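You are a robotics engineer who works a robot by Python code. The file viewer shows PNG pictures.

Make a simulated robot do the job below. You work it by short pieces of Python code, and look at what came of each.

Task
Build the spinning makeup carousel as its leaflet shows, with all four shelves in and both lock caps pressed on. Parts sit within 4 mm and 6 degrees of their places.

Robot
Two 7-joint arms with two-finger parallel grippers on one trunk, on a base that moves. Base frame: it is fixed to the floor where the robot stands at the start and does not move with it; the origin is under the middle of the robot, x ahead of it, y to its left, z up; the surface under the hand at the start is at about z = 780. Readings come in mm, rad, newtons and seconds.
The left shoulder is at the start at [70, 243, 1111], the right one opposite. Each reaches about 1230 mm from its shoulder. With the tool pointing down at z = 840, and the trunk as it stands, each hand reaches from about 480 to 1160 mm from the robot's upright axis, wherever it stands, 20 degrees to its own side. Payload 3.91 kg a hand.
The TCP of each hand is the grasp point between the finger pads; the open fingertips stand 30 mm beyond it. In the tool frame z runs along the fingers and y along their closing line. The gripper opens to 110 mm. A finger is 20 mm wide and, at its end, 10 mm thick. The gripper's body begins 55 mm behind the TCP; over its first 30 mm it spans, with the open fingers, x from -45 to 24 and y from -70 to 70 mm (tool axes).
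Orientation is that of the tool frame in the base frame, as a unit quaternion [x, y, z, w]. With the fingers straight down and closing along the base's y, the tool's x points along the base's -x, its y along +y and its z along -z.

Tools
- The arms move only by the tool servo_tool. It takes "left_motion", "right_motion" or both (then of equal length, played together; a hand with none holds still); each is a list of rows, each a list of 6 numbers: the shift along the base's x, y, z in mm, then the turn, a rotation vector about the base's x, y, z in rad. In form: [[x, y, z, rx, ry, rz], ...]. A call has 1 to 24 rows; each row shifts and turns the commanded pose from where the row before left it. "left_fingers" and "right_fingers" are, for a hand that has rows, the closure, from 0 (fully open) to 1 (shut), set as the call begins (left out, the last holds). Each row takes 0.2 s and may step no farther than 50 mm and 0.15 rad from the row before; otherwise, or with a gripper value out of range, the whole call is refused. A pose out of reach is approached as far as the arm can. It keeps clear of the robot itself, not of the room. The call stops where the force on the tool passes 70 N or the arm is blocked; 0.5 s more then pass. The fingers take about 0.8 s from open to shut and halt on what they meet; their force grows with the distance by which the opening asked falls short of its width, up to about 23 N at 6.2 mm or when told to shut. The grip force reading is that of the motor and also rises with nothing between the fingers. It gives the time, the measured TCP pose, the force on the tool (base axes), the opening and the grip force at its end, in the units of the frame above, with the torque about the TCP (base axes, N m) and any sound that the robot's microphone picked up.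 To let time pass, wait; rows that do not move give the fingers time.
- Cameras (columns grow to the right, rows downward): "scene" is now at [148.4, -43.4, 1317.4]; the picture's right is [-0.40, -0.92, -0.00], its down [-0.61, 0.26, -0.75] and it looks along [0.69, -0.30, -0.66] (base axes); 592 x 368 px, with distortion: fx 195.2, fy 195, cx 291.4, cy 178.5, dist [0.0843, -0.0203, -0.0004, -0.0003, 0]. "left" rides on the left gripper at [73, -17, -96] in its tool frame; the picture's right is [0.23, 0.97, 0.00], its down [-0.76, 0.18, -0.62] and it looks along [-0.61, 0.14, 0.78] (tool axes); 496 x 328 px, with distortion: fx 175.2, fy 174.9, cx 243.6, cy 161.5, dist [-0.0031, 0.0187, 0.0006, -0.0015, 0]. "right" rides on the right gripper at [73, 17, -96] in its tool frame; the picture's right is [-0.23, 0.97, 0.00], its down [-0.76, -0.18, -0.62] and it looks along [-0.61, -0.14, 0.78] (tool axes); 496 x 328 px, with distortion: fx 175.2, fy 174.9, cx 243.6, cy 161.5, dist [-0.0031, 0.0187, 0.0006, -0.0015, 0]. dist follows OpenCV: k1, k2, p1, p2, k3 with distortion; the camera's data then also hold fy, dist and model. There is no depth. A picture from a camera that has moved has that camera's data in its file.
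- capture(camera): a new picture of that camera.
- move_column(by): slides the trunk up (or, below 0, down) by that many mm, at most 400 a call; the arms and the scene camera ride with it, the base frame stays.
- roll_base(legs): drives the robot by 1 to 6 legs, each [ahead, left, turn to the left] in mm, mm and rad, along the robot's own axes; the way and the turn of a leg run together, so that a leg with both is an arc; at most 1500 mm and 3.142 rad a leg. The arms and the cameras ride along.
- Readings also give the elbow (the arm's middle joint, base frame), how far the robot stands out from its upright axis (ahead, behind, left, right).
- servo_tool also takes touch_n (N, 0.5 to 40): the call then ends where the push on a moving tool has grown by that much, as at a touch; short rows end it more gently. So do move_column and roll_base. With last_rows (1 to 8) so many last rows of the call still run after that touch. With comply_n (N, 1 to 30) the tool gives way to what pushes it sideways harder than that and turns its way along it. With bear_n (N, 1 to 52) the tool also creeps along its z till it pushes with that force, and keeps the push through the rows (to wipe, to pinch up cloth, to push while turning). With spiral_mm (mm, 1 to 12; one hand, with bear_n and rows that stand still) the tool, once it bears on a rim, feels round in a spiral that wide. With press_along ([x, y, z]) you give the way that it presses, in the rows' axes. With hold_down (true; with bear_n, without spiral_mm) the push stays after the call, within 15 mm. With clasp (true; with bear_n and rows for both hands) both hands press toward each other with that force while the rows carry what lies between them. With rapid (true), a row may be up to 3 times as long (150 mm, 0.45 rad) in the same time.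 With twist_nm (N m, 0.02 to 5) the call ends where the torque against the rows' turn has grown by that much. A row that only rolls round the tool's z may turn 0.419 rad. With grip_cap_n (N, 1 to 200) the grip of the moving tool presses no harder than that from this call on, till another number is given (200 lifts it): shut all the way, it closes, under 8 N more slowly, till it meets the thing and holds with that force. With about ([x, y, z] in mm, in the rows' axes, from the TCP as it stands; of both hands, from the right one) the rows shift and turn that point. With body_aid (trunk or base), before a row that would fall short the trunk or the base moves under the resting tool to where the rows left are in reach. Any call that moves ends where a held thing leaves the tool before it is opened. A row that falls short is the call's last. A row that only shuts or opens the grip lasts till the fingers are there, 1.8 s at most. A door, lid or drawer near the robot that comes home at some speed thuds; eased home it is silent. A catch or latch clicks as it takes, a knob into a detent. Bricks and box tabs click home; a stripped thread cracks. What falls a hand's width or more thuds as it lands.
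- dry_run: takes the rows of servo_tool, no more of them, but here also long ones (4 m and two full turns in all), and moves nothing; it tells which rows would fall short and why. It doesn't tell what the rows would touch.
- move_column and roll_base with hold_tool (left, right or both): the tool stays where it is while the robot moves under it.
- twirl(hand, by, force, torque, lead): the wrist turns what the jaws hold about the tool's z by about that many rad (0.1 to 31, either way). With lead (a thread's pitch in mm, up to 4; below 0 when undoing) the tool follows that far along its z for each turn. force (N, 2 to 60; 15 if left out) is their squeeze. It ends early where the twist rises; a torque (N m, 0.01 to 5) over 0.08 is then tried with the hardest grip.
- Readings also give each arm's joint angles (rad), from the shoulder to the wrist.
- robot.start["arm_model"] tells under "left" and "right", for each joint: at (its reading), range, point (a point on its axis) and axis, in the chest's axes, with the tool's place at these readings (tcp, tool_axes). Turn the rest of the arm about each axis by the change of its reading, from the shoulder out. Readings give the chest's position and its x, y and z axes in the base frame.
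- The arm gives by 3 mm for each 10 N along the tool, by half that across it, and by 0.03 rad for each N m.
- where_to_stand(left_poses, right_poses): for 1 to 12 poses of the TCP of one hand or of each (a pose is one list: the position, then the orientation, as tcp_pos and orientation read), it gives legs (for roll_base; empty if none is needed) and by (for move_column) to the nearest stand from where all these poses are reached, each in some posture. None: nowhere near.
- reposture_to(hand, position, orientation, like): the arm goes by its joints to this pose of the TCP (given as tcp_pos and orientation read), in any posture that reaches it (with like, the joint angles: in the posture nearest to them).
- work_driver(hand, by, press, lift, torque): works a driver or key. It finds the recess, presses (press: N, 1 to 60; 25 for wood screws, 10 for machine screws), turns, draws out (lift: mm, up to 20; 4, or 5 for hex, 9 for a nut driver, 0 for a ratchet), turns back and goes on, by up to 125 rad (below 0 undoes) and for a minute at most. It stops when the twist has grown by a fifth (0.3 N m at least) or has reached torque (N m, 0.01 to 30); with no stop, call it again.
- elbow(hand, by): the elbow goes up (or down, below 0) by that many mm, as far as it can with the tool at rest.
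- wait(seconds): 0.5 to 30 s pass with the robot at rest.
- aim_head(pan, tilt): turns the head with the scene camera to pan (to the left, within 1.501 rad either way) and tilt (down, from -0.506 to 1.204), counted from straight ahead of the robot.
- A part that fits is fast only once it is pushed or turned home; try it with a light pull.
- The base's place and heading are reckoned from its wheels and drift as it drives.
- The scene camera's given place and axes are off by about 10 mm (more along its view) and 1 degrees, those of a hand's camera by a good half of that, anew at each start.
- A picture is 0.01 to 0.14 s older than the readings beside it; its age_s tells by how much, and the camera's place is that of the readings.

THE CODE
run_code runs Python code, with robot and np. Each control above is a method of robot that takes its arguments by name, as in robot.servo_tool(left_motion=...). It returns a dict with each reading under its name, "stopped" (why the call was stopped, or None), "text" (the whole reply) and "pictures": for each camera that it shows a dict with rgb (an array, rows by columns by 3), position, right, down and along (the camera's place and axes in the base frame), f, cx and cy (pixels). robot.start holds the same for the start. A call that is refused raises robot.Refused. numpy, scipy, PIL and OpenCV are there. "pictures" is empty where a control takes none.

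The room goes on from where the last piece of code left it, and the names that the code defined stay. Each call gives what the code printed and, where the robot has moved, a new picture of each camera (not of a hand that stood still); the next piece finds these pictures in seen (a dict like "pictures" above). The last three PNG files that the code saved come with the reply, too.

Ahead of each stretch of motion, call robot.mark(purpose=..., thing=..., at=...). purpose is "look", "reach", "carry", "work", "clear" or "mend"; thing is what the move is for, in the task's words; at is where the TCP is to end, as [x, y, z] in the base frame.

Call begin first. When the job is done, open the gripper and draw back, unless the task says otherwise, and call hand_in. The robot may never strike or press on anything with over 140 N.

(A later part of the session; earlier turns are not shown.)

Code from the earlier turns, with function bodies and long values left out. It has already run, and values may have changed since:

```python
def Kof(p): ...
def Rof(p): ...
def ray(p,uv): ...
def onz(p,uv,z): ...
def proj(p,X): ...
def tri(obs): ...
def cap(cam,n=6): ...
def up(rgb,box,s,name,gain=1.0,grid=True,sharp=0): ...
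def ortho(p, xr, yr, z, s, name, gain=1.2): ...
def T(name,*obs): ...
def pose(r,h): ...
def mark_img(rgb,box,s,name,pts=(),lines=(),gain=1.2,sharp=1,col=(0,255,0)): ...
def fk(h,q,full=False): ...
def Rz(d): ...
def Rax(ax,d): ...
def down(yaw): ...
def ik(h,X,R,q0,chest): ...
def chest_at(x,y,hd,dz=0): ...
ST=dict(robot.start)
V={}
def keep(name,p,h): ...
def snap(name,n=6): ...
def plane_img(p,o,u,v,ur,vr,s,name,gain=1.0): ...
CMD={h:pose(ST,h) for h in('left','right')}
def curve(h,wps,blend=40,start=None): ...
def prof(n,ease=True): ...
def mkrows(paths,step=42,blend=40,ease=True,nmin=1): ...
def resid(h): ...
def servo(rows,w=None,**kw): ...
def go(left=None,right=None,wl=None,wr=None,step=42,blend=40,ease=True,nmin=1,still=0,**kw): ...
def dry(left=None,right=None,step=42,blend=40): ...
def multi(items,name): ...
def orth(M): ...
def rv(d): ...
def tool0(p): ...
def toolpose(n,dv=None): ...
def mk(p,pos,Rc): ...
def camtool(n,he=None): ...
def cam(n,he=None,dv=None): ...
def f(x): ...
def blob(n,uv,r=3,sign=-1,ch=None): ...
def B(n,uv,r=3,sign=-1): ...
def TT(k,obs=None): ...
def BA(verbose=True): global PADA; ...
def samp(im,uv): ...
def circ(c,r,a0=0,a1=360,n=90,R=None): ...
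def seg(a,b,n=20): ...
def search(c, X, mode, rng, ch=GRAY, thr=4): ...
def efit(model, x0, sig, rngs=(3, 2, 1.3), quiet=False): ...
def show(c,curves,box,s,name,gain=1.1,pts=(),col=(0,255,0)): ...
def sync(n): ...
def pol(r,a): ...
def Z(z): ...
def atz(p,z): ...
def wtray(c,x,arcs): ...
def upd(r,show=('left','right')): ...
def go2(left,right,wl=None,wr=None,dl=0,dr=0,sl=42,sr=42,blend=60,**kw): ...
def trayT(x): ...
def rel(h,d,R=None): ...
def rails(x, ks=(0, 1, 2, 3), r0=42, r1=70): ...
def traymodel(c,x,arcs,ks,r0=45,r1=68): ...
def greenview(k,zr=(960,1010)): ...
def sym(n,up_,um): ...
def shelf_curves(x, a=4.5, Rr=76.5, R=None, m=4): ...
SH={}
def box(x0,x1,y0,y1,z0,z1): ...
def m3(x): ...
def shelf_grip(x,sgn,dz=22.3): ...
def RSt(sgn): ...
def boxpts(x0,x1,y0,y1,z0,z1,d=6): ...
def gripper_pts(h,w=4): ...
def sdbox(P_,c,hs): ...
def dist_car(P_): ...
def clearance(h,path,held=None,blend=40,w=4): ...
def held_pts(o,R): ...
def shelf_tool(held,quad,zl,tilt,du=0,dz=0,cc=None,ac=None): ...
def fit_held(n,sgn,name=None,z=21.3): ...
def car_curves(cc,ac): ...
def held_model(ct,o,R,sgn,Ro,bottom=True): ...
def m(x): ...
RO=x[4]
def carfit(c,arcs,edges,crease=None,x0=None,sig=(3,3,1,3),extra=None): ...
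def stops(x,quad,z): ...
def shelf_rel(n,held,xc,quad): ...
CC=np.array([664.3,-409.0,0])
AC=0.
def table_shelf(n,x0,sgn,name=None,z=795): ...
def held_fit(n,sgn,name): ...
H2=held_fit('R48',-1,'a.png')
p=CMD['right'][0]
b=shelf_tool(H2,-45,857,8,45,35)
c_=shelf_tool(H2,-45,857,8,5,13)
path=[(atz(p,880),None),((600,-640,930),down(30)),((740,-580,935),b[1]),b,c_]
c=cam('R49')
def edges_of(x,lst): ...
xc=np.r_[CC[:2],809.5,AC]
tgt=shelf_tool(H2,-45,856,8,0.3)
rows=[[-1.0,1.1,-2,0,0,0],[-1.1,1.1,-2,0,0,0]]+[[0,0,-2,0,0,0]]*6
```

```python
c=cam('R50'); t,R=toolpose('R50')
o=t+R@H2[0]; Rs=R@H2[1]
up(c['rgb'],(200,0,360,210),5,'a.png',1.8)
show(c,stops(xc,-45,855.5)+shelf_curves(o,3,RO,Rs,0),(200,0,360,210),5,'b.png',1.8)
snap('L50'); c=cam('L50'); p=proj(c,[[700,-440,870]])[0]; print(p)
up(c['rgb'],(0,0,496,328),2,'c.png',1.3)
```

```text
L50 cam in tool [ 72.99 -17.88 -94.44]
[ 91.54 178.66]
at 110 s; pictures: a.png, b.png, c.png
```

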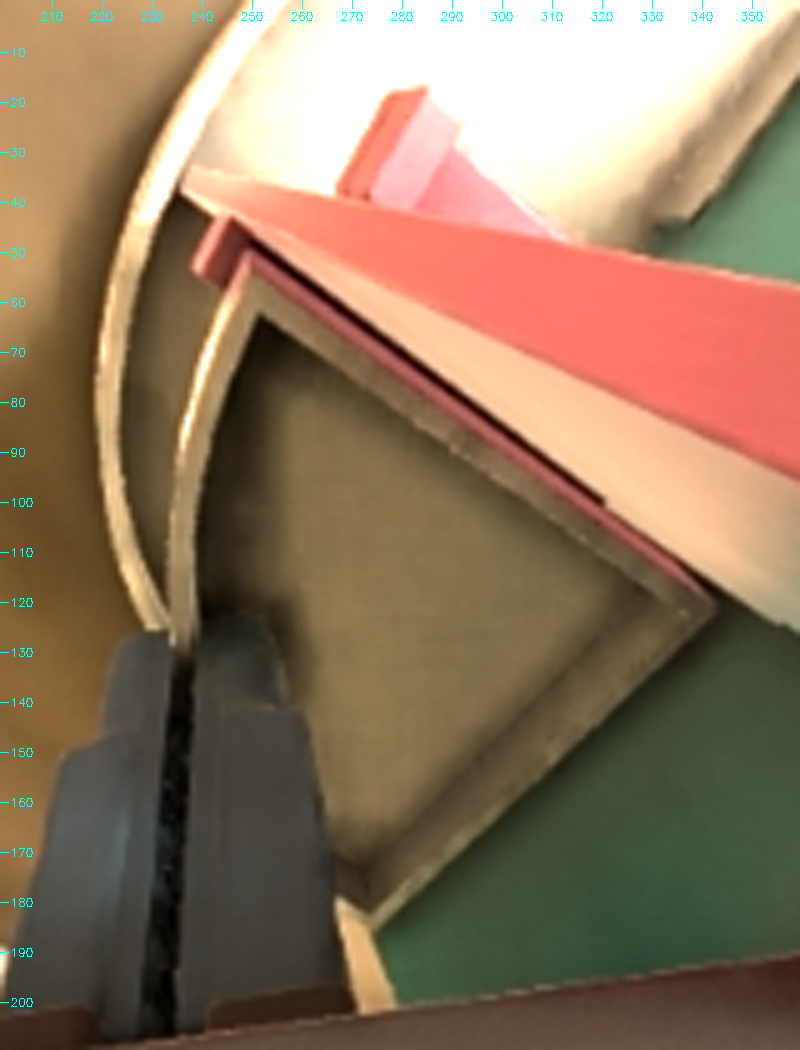

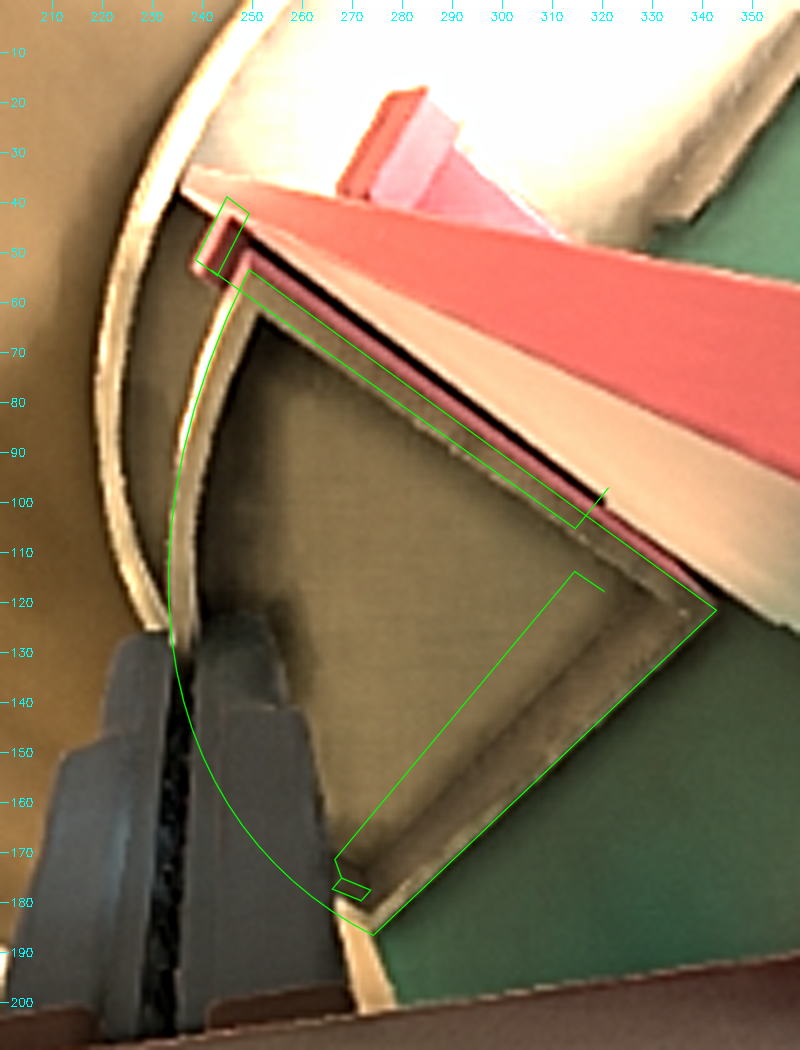

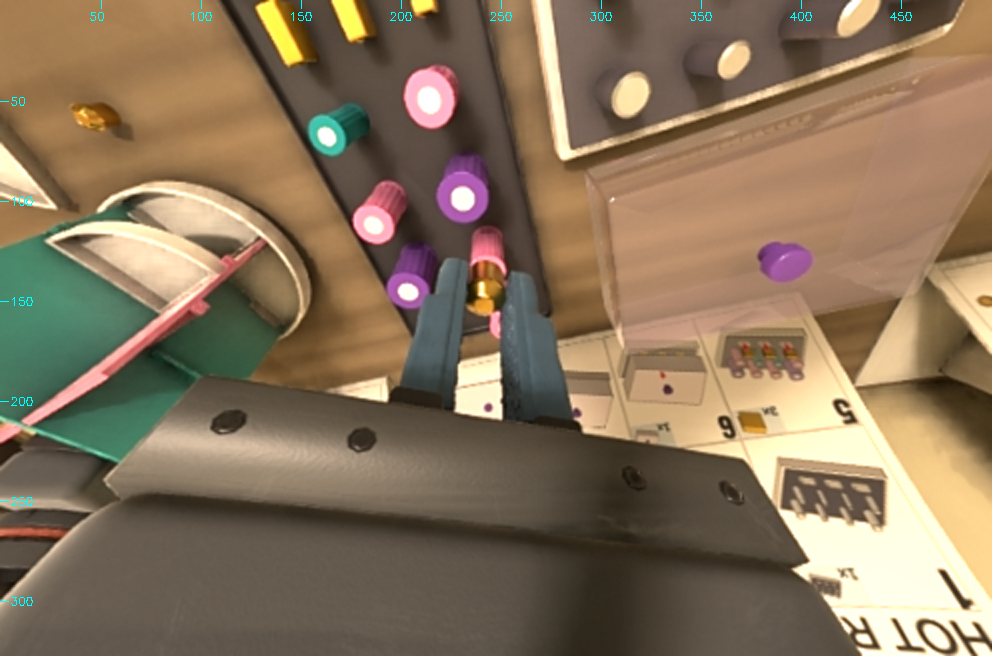

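```python
r=servo({'right':[[-0.8,0.2,-0.3,0,0,0],[-0.8,0.2,-0.3,0,0,0]]},touch_n=4)
snap('R51'); shelf_rel('R51',H2,xc,-45)
c=cam('R51'); up(c['rgb'],(200,0,360,210),4,'a.png',1.8)
print(SH[1],SH[4])
```

```text
t 110.8 right [ 719.5 -464.   890.9] ypr [44.92  0.19  7.65] F [1.2, 0.1, 0.4] M [0.01, -0.04, 0.0] w 2.2 g 23.3 q [ 1.55  1.03 -1.59  2.04  1.67 -1.51  0.22]
   resid right [-0.7  0.3  0.9] [ 0.04 -0.11 -0.01]
R51 cam in tool [ 72.31  14.97 -96.33]
corner, end1, end2 (bottom) in quadrant axes
 [[  3.42   3.33 866.56]
 [ 76.69   3.08 859.72]
 [  3.02  76.6  859.56]]
[ 490.87 -424.07  794.76  -77.71] [ 802.78 -904.86  789.9    16.94]
at 111 s; pictures: scene, a.png
```

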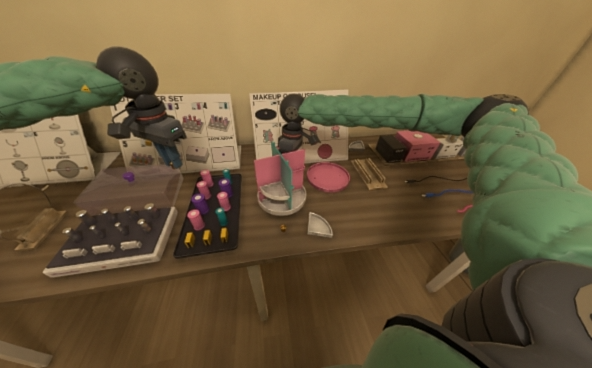

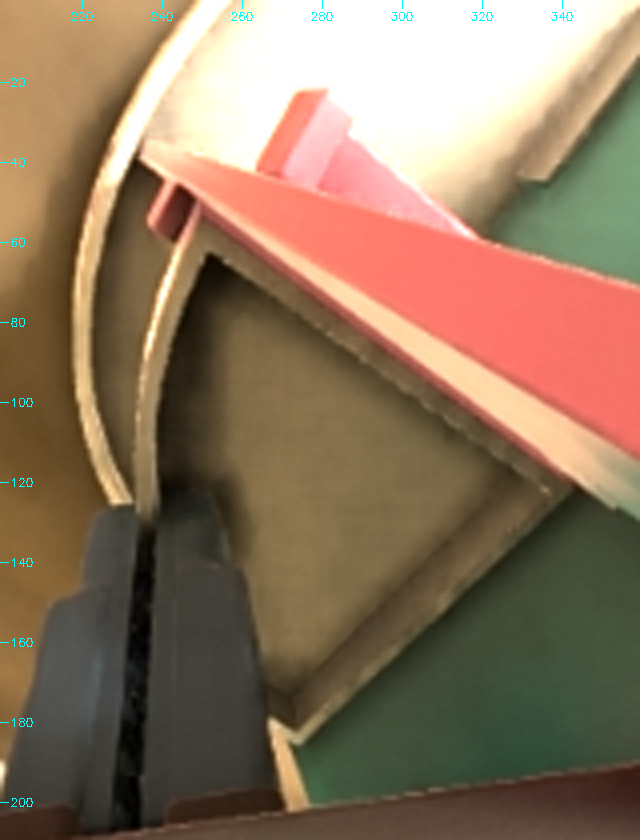

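```python
p0,R0=CMD['right']; print(p0)
out=pol(1,-45)
path=[(p0+Z(26)+out*3.5,None),(p0+Z(60)+out*25,None)]
clearance('right',path,None,blend=15,w=14)
robot.mark(purpose='clear',thing='second low shelf',at=[float(v) for v in path[-1][0]])
servo({'right':[[0]*6]*2},{'right':14})
go(right=path,step=22,blend=15)
snap('R52'); c=cam('R52')
S2=[CC[0],CC[1],870.5,-45]
show(c,shelf_curves(S2,3,RO,m=0)+stops(xc,-45,855.5),(200,40,380,220),5,'a.png',1.6)
up(c['rgb'],(200,40,380,220),5,'b.png',1.6)
```

```text
[ 720.2 -464.3  890. ]
{'body': (4.1, 0.0), 'bulge': (11.5, 0.0), 'cam': (8.4, 0.0), 'fing': (30.0, 0.0), 'wrist': (16.2, 0.0)}
{'left_mean force': [0.13, -0.24, -0.27], 'right_mean force': [0.42, -0.62, 0.56]}
t 111.6 right [ 719.1 -463.5  890.5] ypr [44.92  0.19  7.65] F [0.2, -0.7, 0.2] M [0.02, -0.02, 0.01] w 13.9 g 0.1 q [ 1.55  1.03 -1.59  2.04  1.67 -1.51  0.22]
   resid right [-1.1  0.8  0.5] [ 0.04 -0.11 -0.01]
t 112.9 right [ 738.8 -481.4  949.2] ypr [44.91  0.15  7.75] F [-0.4, 0.2, -0.4] M [0.01, -0.01, 0.0] w 13.9 g 0.1 q [ 1.6   1.03 -1.53  1.99  1.73 -1.59  0.18]
   resid right [ 0.92  0.58 -0.8 ] [ 0.15 -0.06 -0.01]
R52 cam in tool [ 71.18  16.47 -96.08]
at 113 s; pictures: scene, right, a.png, b.png
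```

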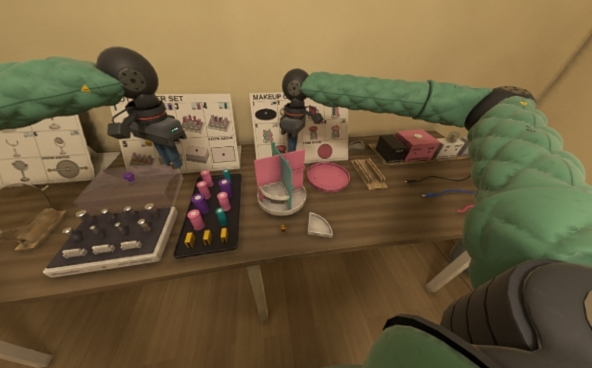

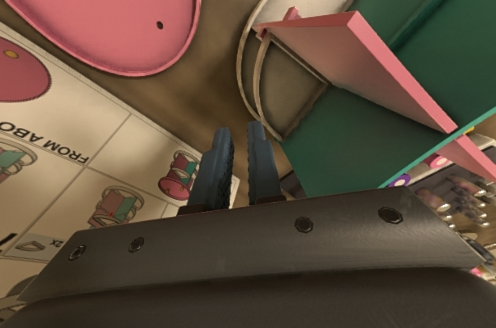

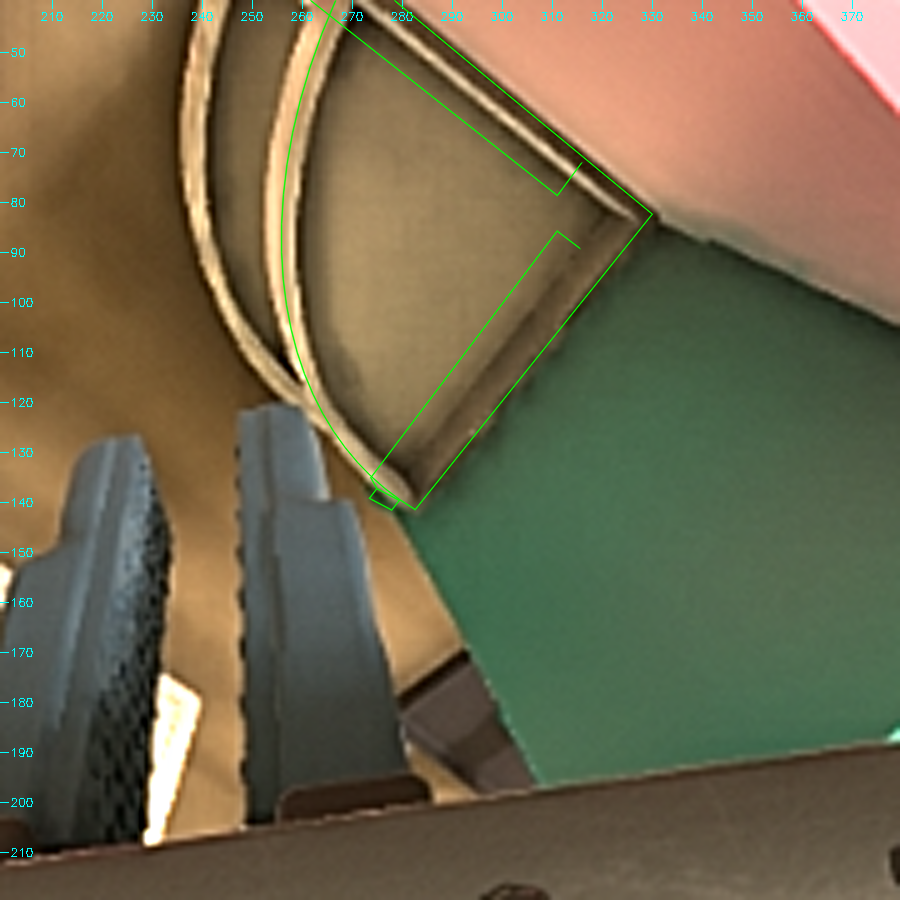

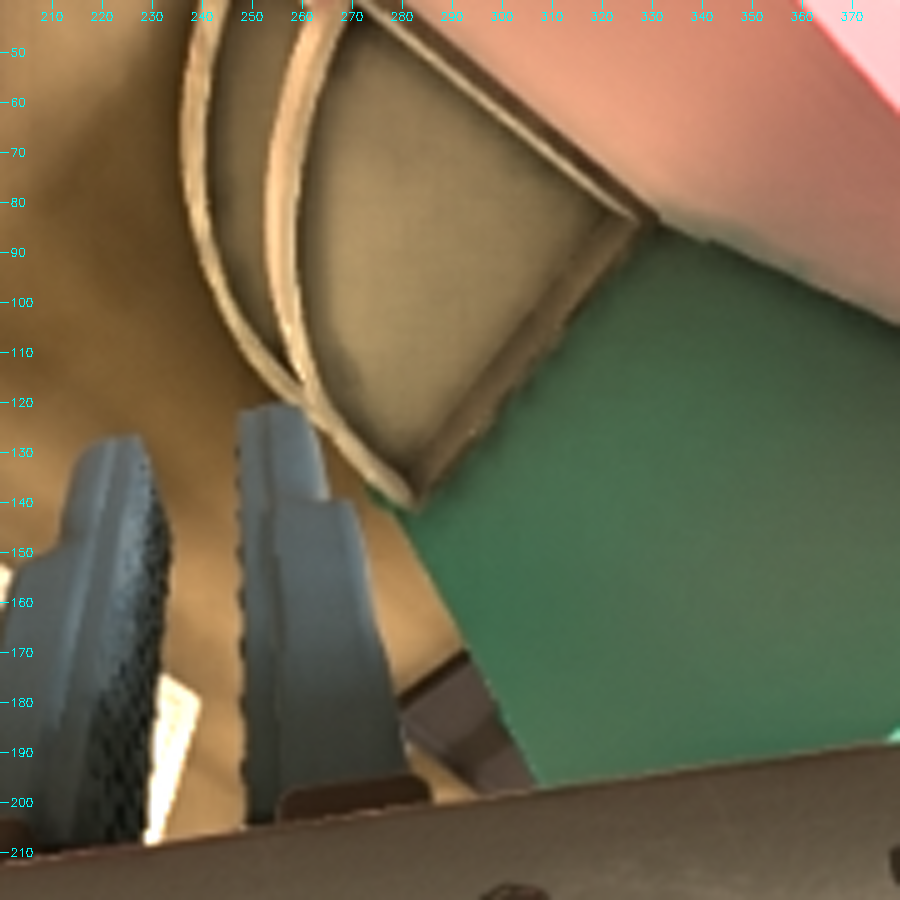

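```python
c=cam('R52')
show(c,shelf_curves(S2,3,RO,m=0)+stops(xc,-45,855.5)+[circ(atz(CC,809.5),86.1,-100,0,30)],(220,0,360,160),6,'a.png',1.6)
up(c['rgb'],(230,0,320,70),10,'b.png',1.6)
```

```text
at 113 s; pictures: a.png, b.png
```

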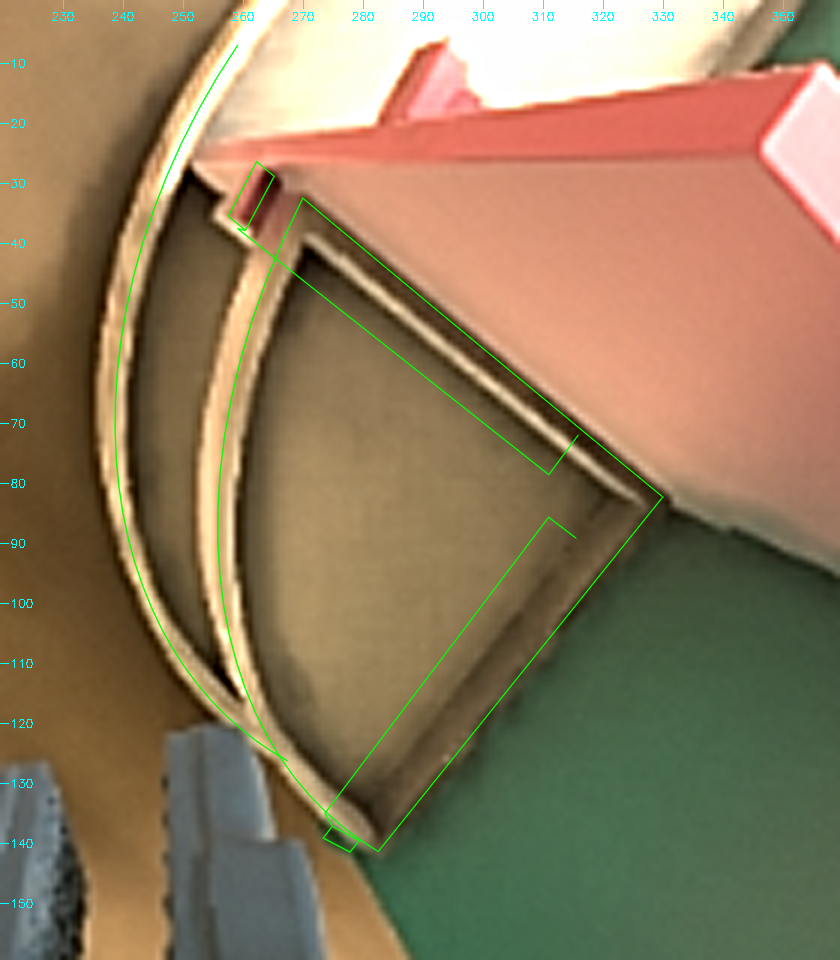

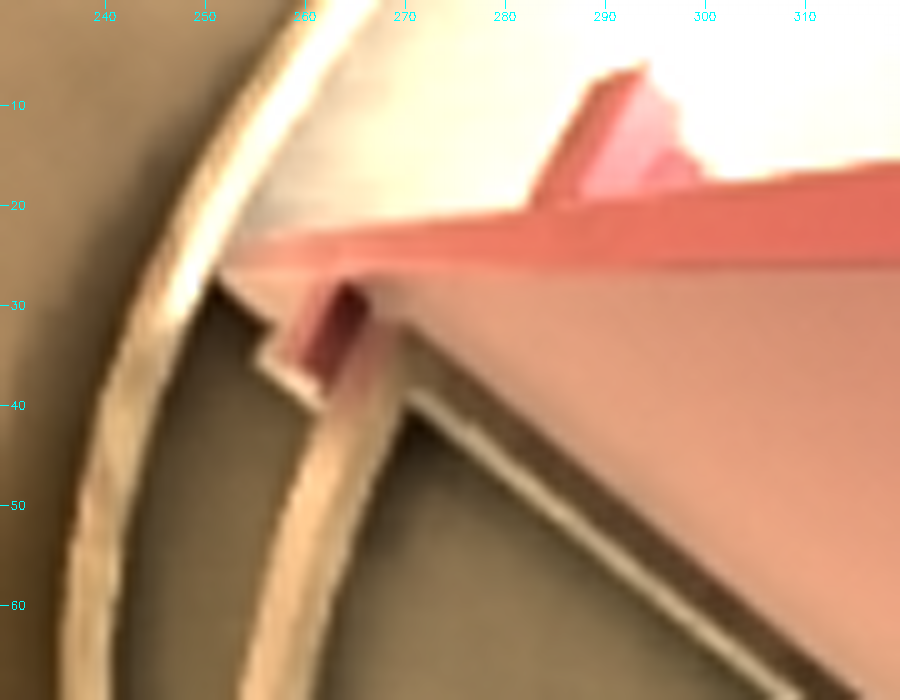

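```python
snap('S52')
P4=np.array([850,-890,795.])
L=[]
for n in V:
    try: c=cam(n)
    except Exception as e: continue
    uv=proj(c,[P4])[0]; h,w=c['rgb'].shape[:2]
    d=P4-np.array(c['position'])
    if 0<uv[0]<w and 0<uv[1]<h and d@np.array(c['along'])>0: L.append((round(np.linalg.norm(d)),n,uv.round()))
print(sorted(L,key=lambda x:x[0])[:14])
up(cam('S52')['rgb'],(290,90,440,200),7,'a.png',1.3)
```

```text
[(368, 'R30', array([260., 190.])), (379, 'R18', array([236., 194.])), (387, 'R19', array([236., 189.])), (414, 'R5', array([470., 257.])), (414, 'R17', array([237., 176.])), (415, 'R29', array([258., 170.])), (419, 'R4', array([458., 247.])), (429, 'R6', array([440., 230.])), (481, 'R8', array([223., 178.])), (484, 'R1', array([266., 168.])), (494, 'R3', array([431., 267.])), (522, 'R2', array([370., 206.])), (532, 'R41', array([172., 303.])), (533, 'R42', array([172., 304.]))]
at 113 s; pictures: a.png
```

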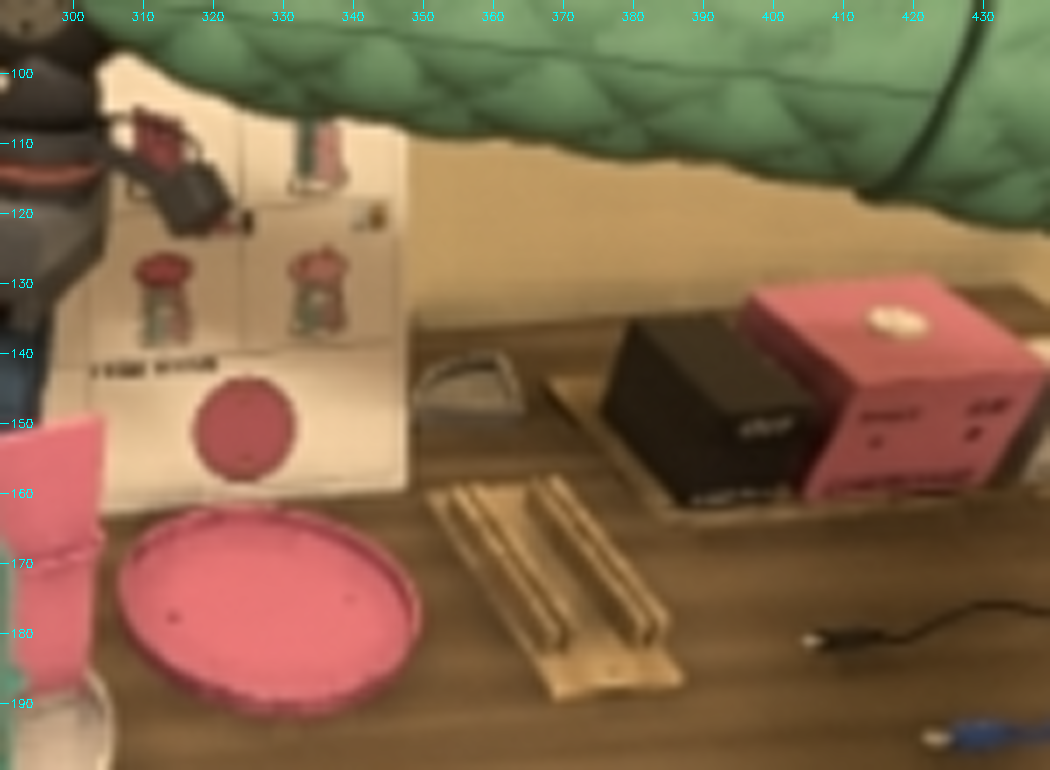

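```python
for n,f in(('R30','a.png'),('R18','b.png')):
    c=cam(n); print(n,np.round(c['position']))
    show(c,shelf_curves([SH[4][0],SH[4][1],SH[4][2],SH[4][3]],3,RO,m=0),(0,0,496,328),2,f,1.4)
ortho(cam('S52'),(600,1050),(-1150,-700),780,2,'c.png',1.4);
```

```text
R30 [ 594. -792. 1041.]
R18 [ 603. -741. 1041.]
at 113 s; pictures: a.png, b.png, c.png
```

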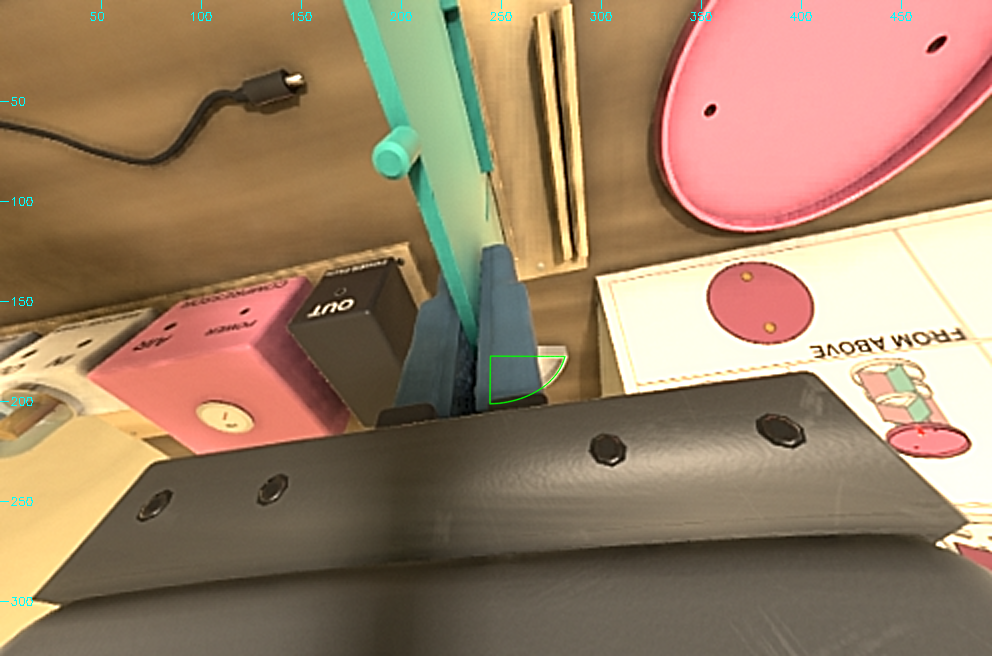

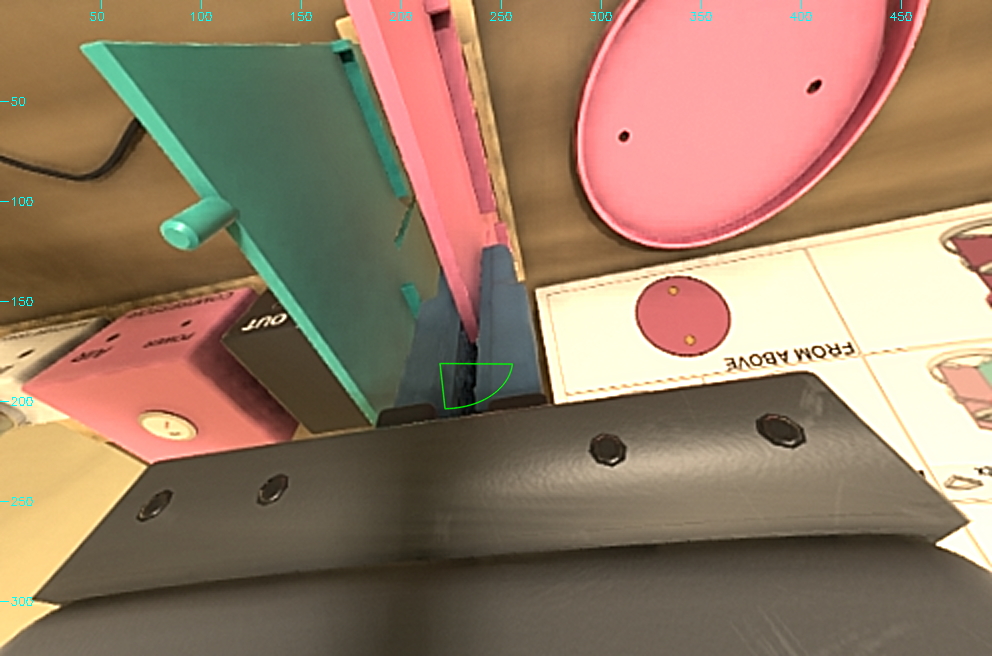

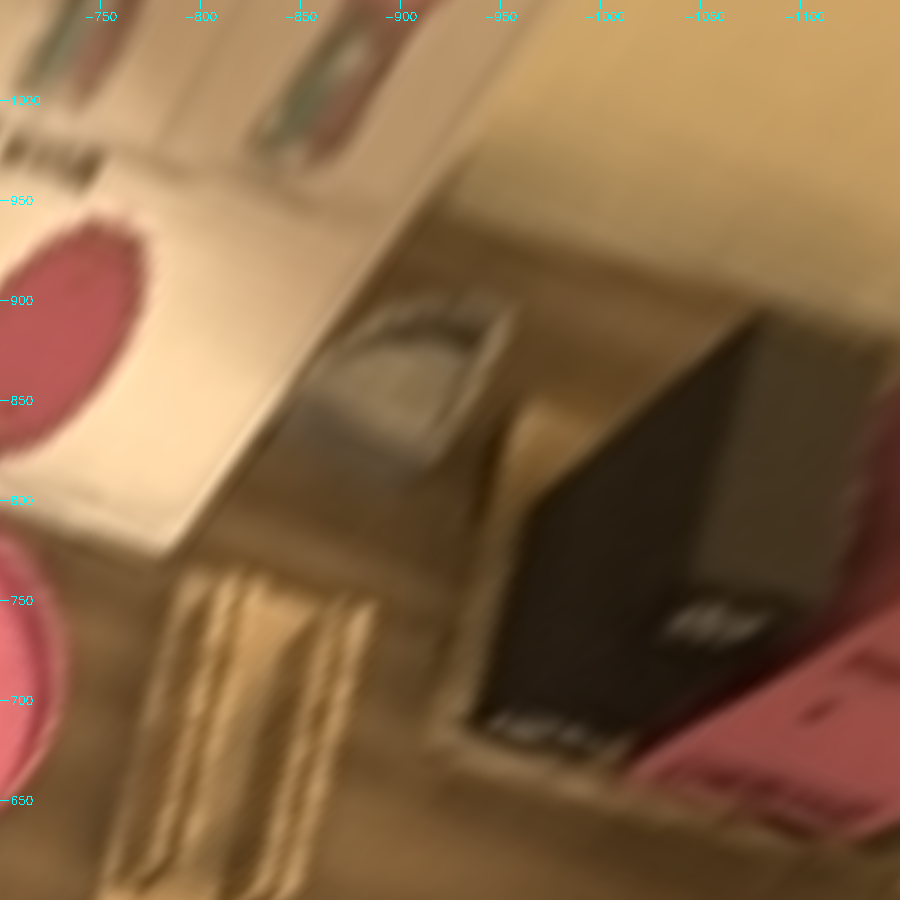

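```python
c=cam('S52')
for uv in[(350,134),(378,133.2),(425,130.8),(434,130.5)]: 
    p=onz(c,uv,780); print(p, p[:2]@pol(1,-15)[:2])
print('grip',np.array([876,-882])@pol(1,-15)[:2])
b=onz(c,(348,159),780); print('leaflet foot',b)
# top corner: on vertical plane through the foot along -15 deg
o=np.array(c['position']); d=onz(c,(348.5,90),780)-o; n=pol(1,75); t=((b-o)@n)/(d@n); print('leaflet top',o+t*d)
for uv in[(376,149),(386,161.5)]: print('pack foot',onz(c,uv,786))
print([n for n in V if n.startswith('S')])
print(ST.keys())
print({k:ST[k] for k in ST if 'elbow' in k})
for n,f in(('R5','a.png'),('R8','b.png'),('R1','c.png')):
    cc_=cam(n); print(n,np.round(cc_['position']))
    show(cc_,shelf_curves([SH[4][0],SH[4][1],SH[4][2],SH[4][3]],3,RO,m=0)+[seg(b,o+t*d,10)],(0,0,496,328),2,f,1.4)
```

```text
Traceback (most recent call last):
  File "code82", line 3, in <module>
    p=onz(c,uv,780); print(p, p[:2]@pol(1,-15)[:2])
                              ~~~~~^~~~~~~~~~~~~~~
ValueError: matmul: Input operand 1 has a mismatch in its core dimension 0, with gufunc signature (n?,k),(k,m?)->(n?,m?) (size 2 is different from 3)
at 113 s; pictures: none, as the robot has not moved
```

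```python
c=cam('S52')
for uv in[(350,134),(378,133.2),(425,130.8),(434,130.5)]: 
    p=onz(c,uv,780)[0]; print(p, p[:2]@pol(1,-15)[:2])
print('grip',np.array([876,-882])@pol(1,-15)[:2])
b=onz(c,(348,159),780)[0]; print('leaflet foot',b)
o=np.array(c['position']); d=onz(c,(348.5,90),780)[0]-o; n=pol(1,75); t=((b-o)@n)/(d@n); LT=o+t*d; LB=b; print('leaflet top',LT)
for uv in[(376,149),(386,161.5)]: print('pack foot',onz(c,uv,786))
print([n for n in V if n.startswith('S')])
print(ST.keys())
print({k:ST[k] for k in ST if 'elbow' in k})
for n,f in(('R5','a.png'),('R8','b.png'),('R1','c.png')):
    cc_=cam(n); print(n,np.round(cc_['position']))
    show(cc_,shelf_curves([SH[4][0],SH[4][1],SH[4][2],SH[4][3]],3,RO,m=0)+[seg(LB,LT,10)],(0,0,496,328),2,f,1.4)
```

```text
[ 969.66 -940.06  780.  ] 1179.9203000273405
[  915.77 -1087.2    780.  ] 1165.9516432858507
[  833.64 -1340.12   780.  ] 1152.0794015782024
[  816.49 -1386.67   780.  ] 1147.5649784435657
grip 1074.429421609647
leaflet foot [ 775.02 -787.47  780.  ]
leaflet top [ 919.11 -826.08 1037.69]
pack foot [[ 785.54 -957.44  786.  ]]
pack foot [[ 686.04 -926.26  786.  ]]
['S0', 'S1', 'S2', 'S3', 'S6', 'S7', 'S8', 'S17', 'S20', 'S29', 'S31', 'S35', 'S39', 'S40', 'S44', 'S47', 'S49', 'S52']
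dict_keys(['stopped', 'text', 't', 'left_tcp_pos', 'left_orientation', 'left_force', 'left_moment', 'left_gripper_width', 'left_grip_force', 'left_joint angles', 'left_elbow', 'right_tcp_pos', 'right_orientation', 'right_force', 'right_moment', 'right_gripper_width', 'right_grip_force', 'right_joint angles', 'right_elbow', 'trunk travel left (down, up)', 'robot x, y, heading', 'stands out', 'chest position', 'chest axes', 'head pan, tilt', 'pictures', 'arm_model', "left joints allow a turn about the tool's z of", "right joints allow a turn about the tool's z of", 'stopped in row 4 (right hand)', 'left_mean force', 'right_mean force', 'stopped in row 5 (right hand)', 'stopped in row 4 (left hand)', 'stopped in row 3 (left hand)', 'stopped in row 5 (left hand)', 'stopped in row 8 (right hand)'])
{'left_elbow': [562.2, 357.2, 1156.3], 'right_elbow': [428.6, -884.1, 1117.2]}
R5 [  487. -1051.   910.]
R8 [ 580. -687. 1138.]
R1 [ 530. -875. 1158.]
at 113 s; pictures: a.png, b.png, c.png
```

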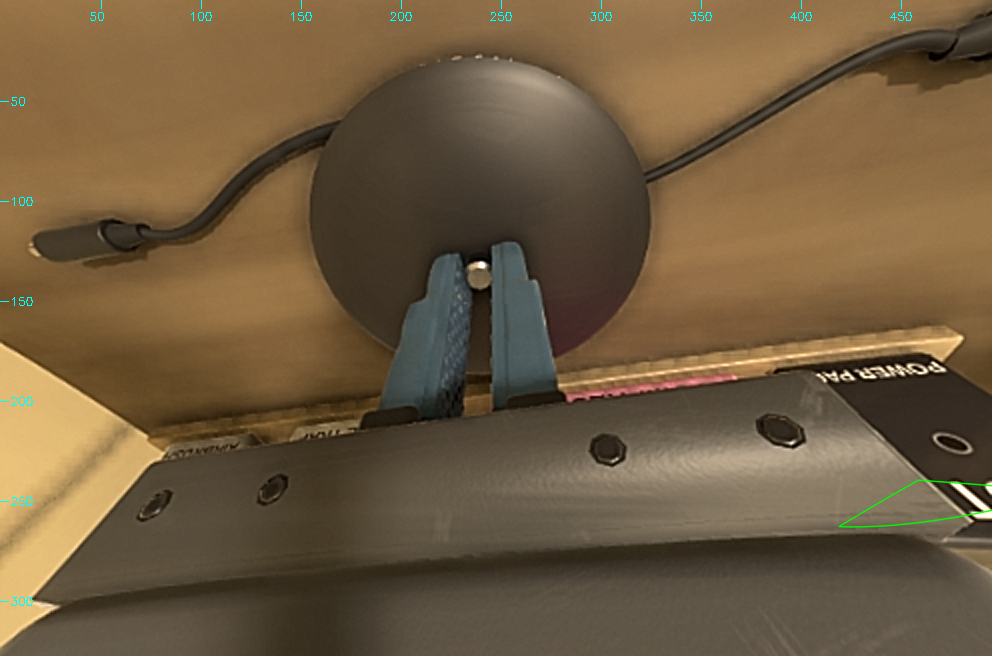

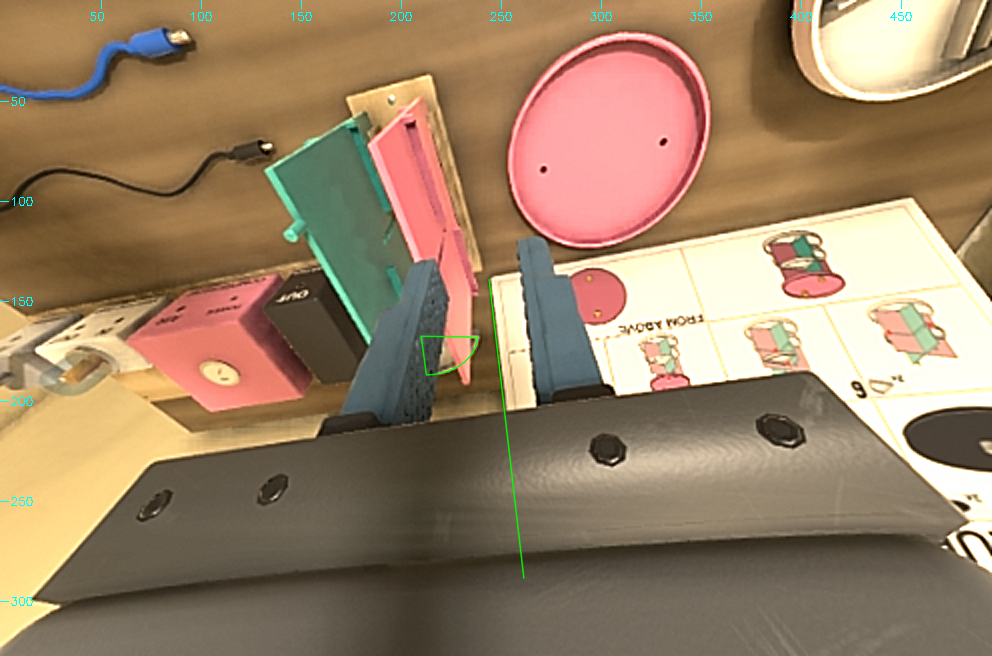

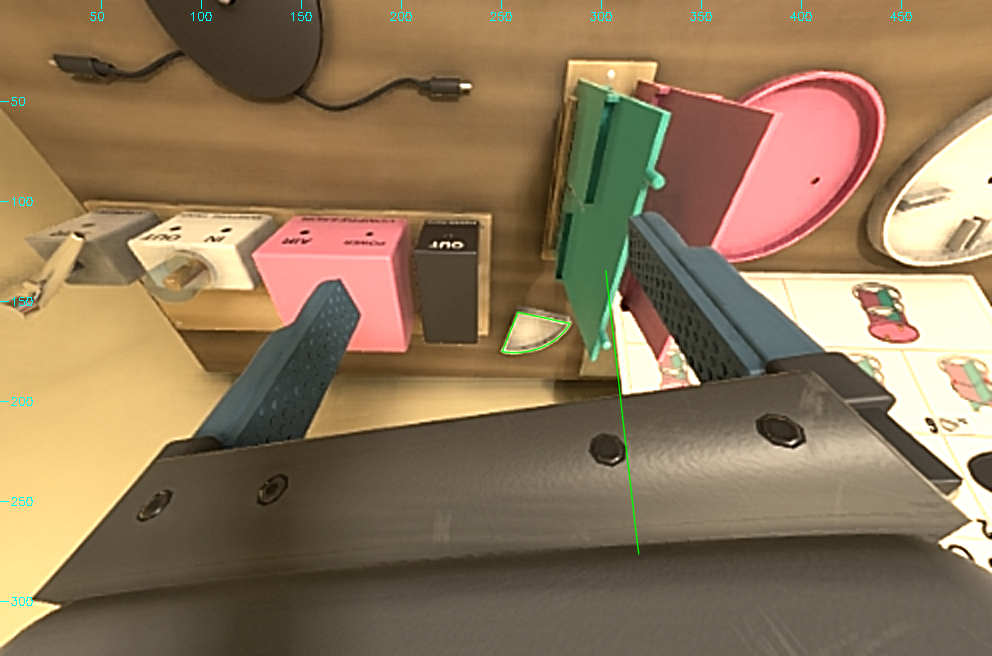

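```python
c=cam('R1')
for uv in[(260,189.5),(200,188.5),(150,188),(110,187)]: 
    p=onz(c,uv,780)[0]; print(p, p[:2]@pol(1,-15)[:2])
for uv in[(290,187),(307,187),(291,168)]: print('stand',onz(c,uv,782)[0])
print('pack top', tri([(cam('R1'),(239,171.5)),(cam('S52'),(380,135))]) if False else '')
am=robot.start['arm_model']['right']; print(am.keys() if isinstance(am,dict) else type(am))
print(am)
up(cam('S52')['rgb'],(250,55,350,160),8,'a.png',1.5)
up(cam('S52')['rgb'],(85,35,200,175),6,'b.png',1.5)
```

```text
[ 948.07 -923.64  780.  ] 1154.8207086418374
[  901.1  -1107.83   780.  ] 1157.1183925951689
[  863.44 -1260.88   780.  ] 1160.3602742345458
[  830.97 -1379.36   780.  ] 1159.662178862723
stand [ 955.34 -830.38  782.  ]
stand [ 967.09 -778.91  782.  ]
stand [ 876.8  -822.23  782.  ]
pack top 
dict_keys(['at', 'range', 'point', 'axis', 'slides', 'tcp', 'tool_axes'])
{'at': [0.2995, 1.99369, -0.34418, 1.89438, 1.94517, -1.42314, 0.16336], 'range': [[-1.15192, 2.96706], [-0.40143, 2.56563], [-2.56563, 2.56563], [0.03491, 2.51327], [-2.86234, 2.86234], [-2.00713, 2.00713], [-3.00197, 3.00197]], 'point': [[61.3, -151.3, 1.8], [61.2, -237.9, 2.2], [41.1, -385.6, 66.3], [30.8, -735.4, 215.5], [194.5, -743.8, 208.0], [526.6, -690.1, 162.9], [527.4, -690.5, 107.9]], 'axis': [[0.0, -1.0, 0.0041], [-0.9532, -0.0012, -0.3025], [-0.1242, -0.9103, 0.395], [0.0619, 0.3902, 0.9187], [0.9784, 0.1581, -0.1331], [0.1609, -0.9869, 0.0103], [0.0156, -0.0079, -0.9998]], 'slides': [False, False, False, False, False, False, False], 'tcp': [529.6, -691.6, -27.1], 'tool_axes': [[-0.9999, 0.0016, -0.0156], [0.0017, 1.0, -0.0078], [0.0156, -0.0079, -0.9998]]}
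at 113 s; pictures: a.png, b.png
```

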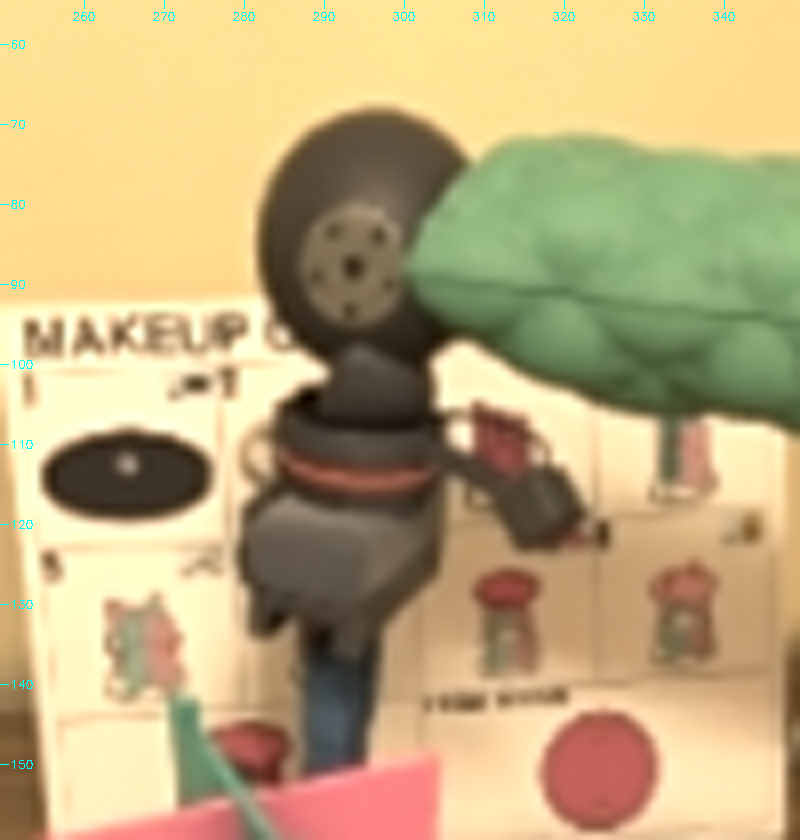

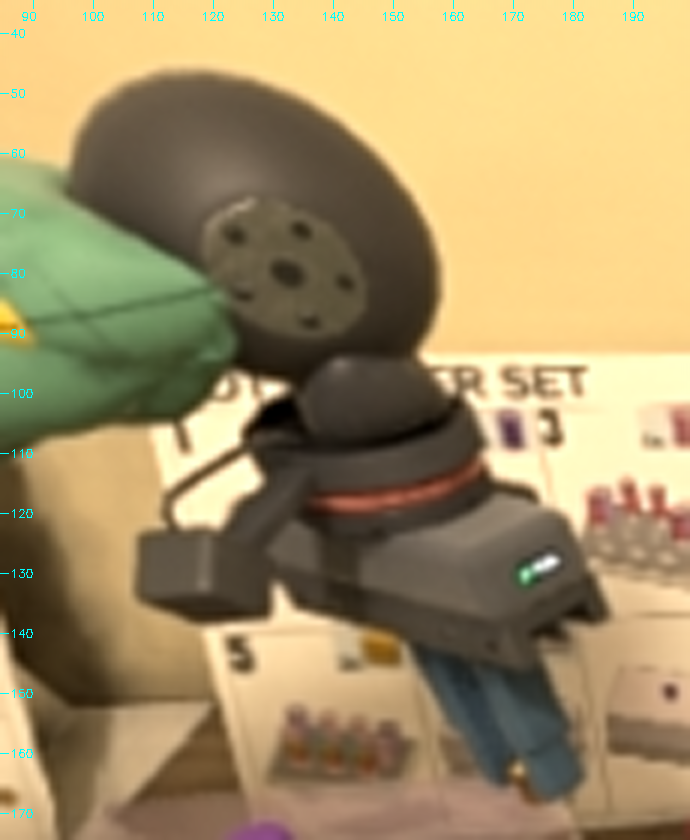

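```python
x4=np.array([SH[4][0]-3,SH[4][1]+1,795,SH[4][3]])
pg,Rg=shelf_grip(x4,-1); print(pg)
p0=CMD['right'][0]
path=[(p0+np.array([14,-60,8]),down(52)),(np.array([765,-872,945.]),Rg),(pg+np.array([-2,-6,52]),Rg)]
clearance('right',path,None,blend=70,w=28)
dry(right=path,blend=70)
```

```text
[ 873.4  -881.43  817.3 ]
{'body': (29.7, 0.0), 'bulge': (48.8, 0.0), 'cam': (72.0, 0.0), 'fing': (42.7, 0.0), 'wrist': (79.9, 0.0)}
every row is in reach
at 113 s; pictures: scene
```

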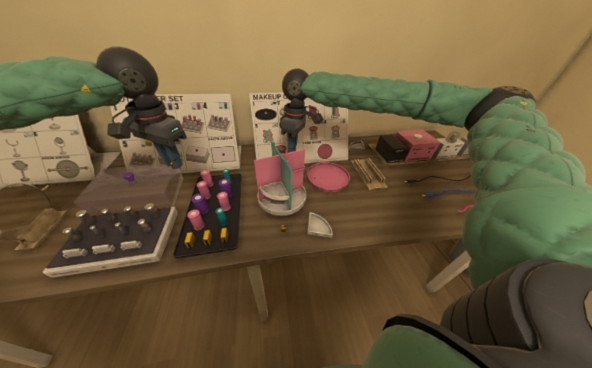

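```python
X,e=tri([(cam('R1'),(239,171.5)),(cam('S52'),(380,135))]); print('pack top back-left',X,e)
X2,e=tri([(cam('R1'),(238.5,125.5)),(cam('S52'),(394,149))]); print('pack top front-left',X2,e)
nn=pol(1,-15); ll=pol(1,75)
uu=(LT-LB)/np.linalg.norm(LT-LB); ww=np.cross(ll,uu); HL=np.linalg.norm(LT-LB)
def dist_room(P_):
    Q=(P_-LB)@np.c_[uu,ll,ww]
    d1=sdbox(Q,(HL/2,205,0),(HL/2+5,205,4))
    d2=1155-P_@nn
    Q=P_@np.c_[nn,ll,[0,0,1]]
    d3=sdbox(Q,(960,-820,830),(60,102,45))
    return d1,d2,d3
def clear_room(h,path,held=None,blend=40,w=4):
    at,L=curve(h,path,blend); G=gripper_pts(h,w)
    if held is not None: G['held']=held
    out={}
    for s in np.linspace(0,1,100):
        t,R=at(s)
        for k,P_ in G.items():
            if k=='wrist': P_=P_[np.hypot(P_[:,0],P_[:,1])<47]
            for nm,d in zip(('leaflet','wall','pack'),dist_room(P_@R.T+t)):
                d=d.min()
                if nm not in out or d<out[nm][0]: out[nm]=(float(round(d,1)),k,float(round(s,2)))
    print(out)
clear_room('right',path+[(pg,Rg)],None,70,28)
clear_room('right',path,None,70,28)
```

```text
pack top back-left [ 784.34 -948.46  864.94] [array([-0. , -0.1]), array([-0., -0.])]
pack top front-left [ 673.57 -922.17  861.8 ] [array([-0.5, -0.8]), array([-0.3, -0.3])]
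{'leaflet': (20.0, 'bulge', 0.94), 'wall': (24.9, 'body', 1.0), 'pack': (47.2, 'body', 0.98)}
{'leaflet': (21.8, 'bulge', 1.0), 'wall': (25.3, 'body', 1.0), 'pack': (57.5, 'fing', 0.85)}
at 113 s; pictures: none, as the robot has not moved
```

```python
robot.mark(purpose='reach',thing='first high shelf',at=[float(v) for v in pg])
go(right=path,wr=28,blend=70)
snap('R53')
x4=table_shelf('R53',x4,-1,'a.png'); print(x4)
```

```text
t 116.3 right [ 870.1 -887.7  867.1] ypr [106.83  -0.09   0.07] F [-0.1, -0.4, -0.2] M [0.03, 0.0, -0.03] w 27.8 g 0.1 q [ 1.53  1.18 -1.59  1.32  1.57 -1.5  -1.72]
   resid right [-1.3  -0.27 -2.2 ] [ 0.07  0.09 -0.11]
R53 cam in tool [ 73.89  16.77 -96.9 ]
fit [ 801.6  -905.37   17.23] sd [0.06 0.17 0.18] n 46 of 47 mad 0.12
[ 801.6  -905.37  795.     17.23]
at 116 s; pictures: scene, right, a.png
```

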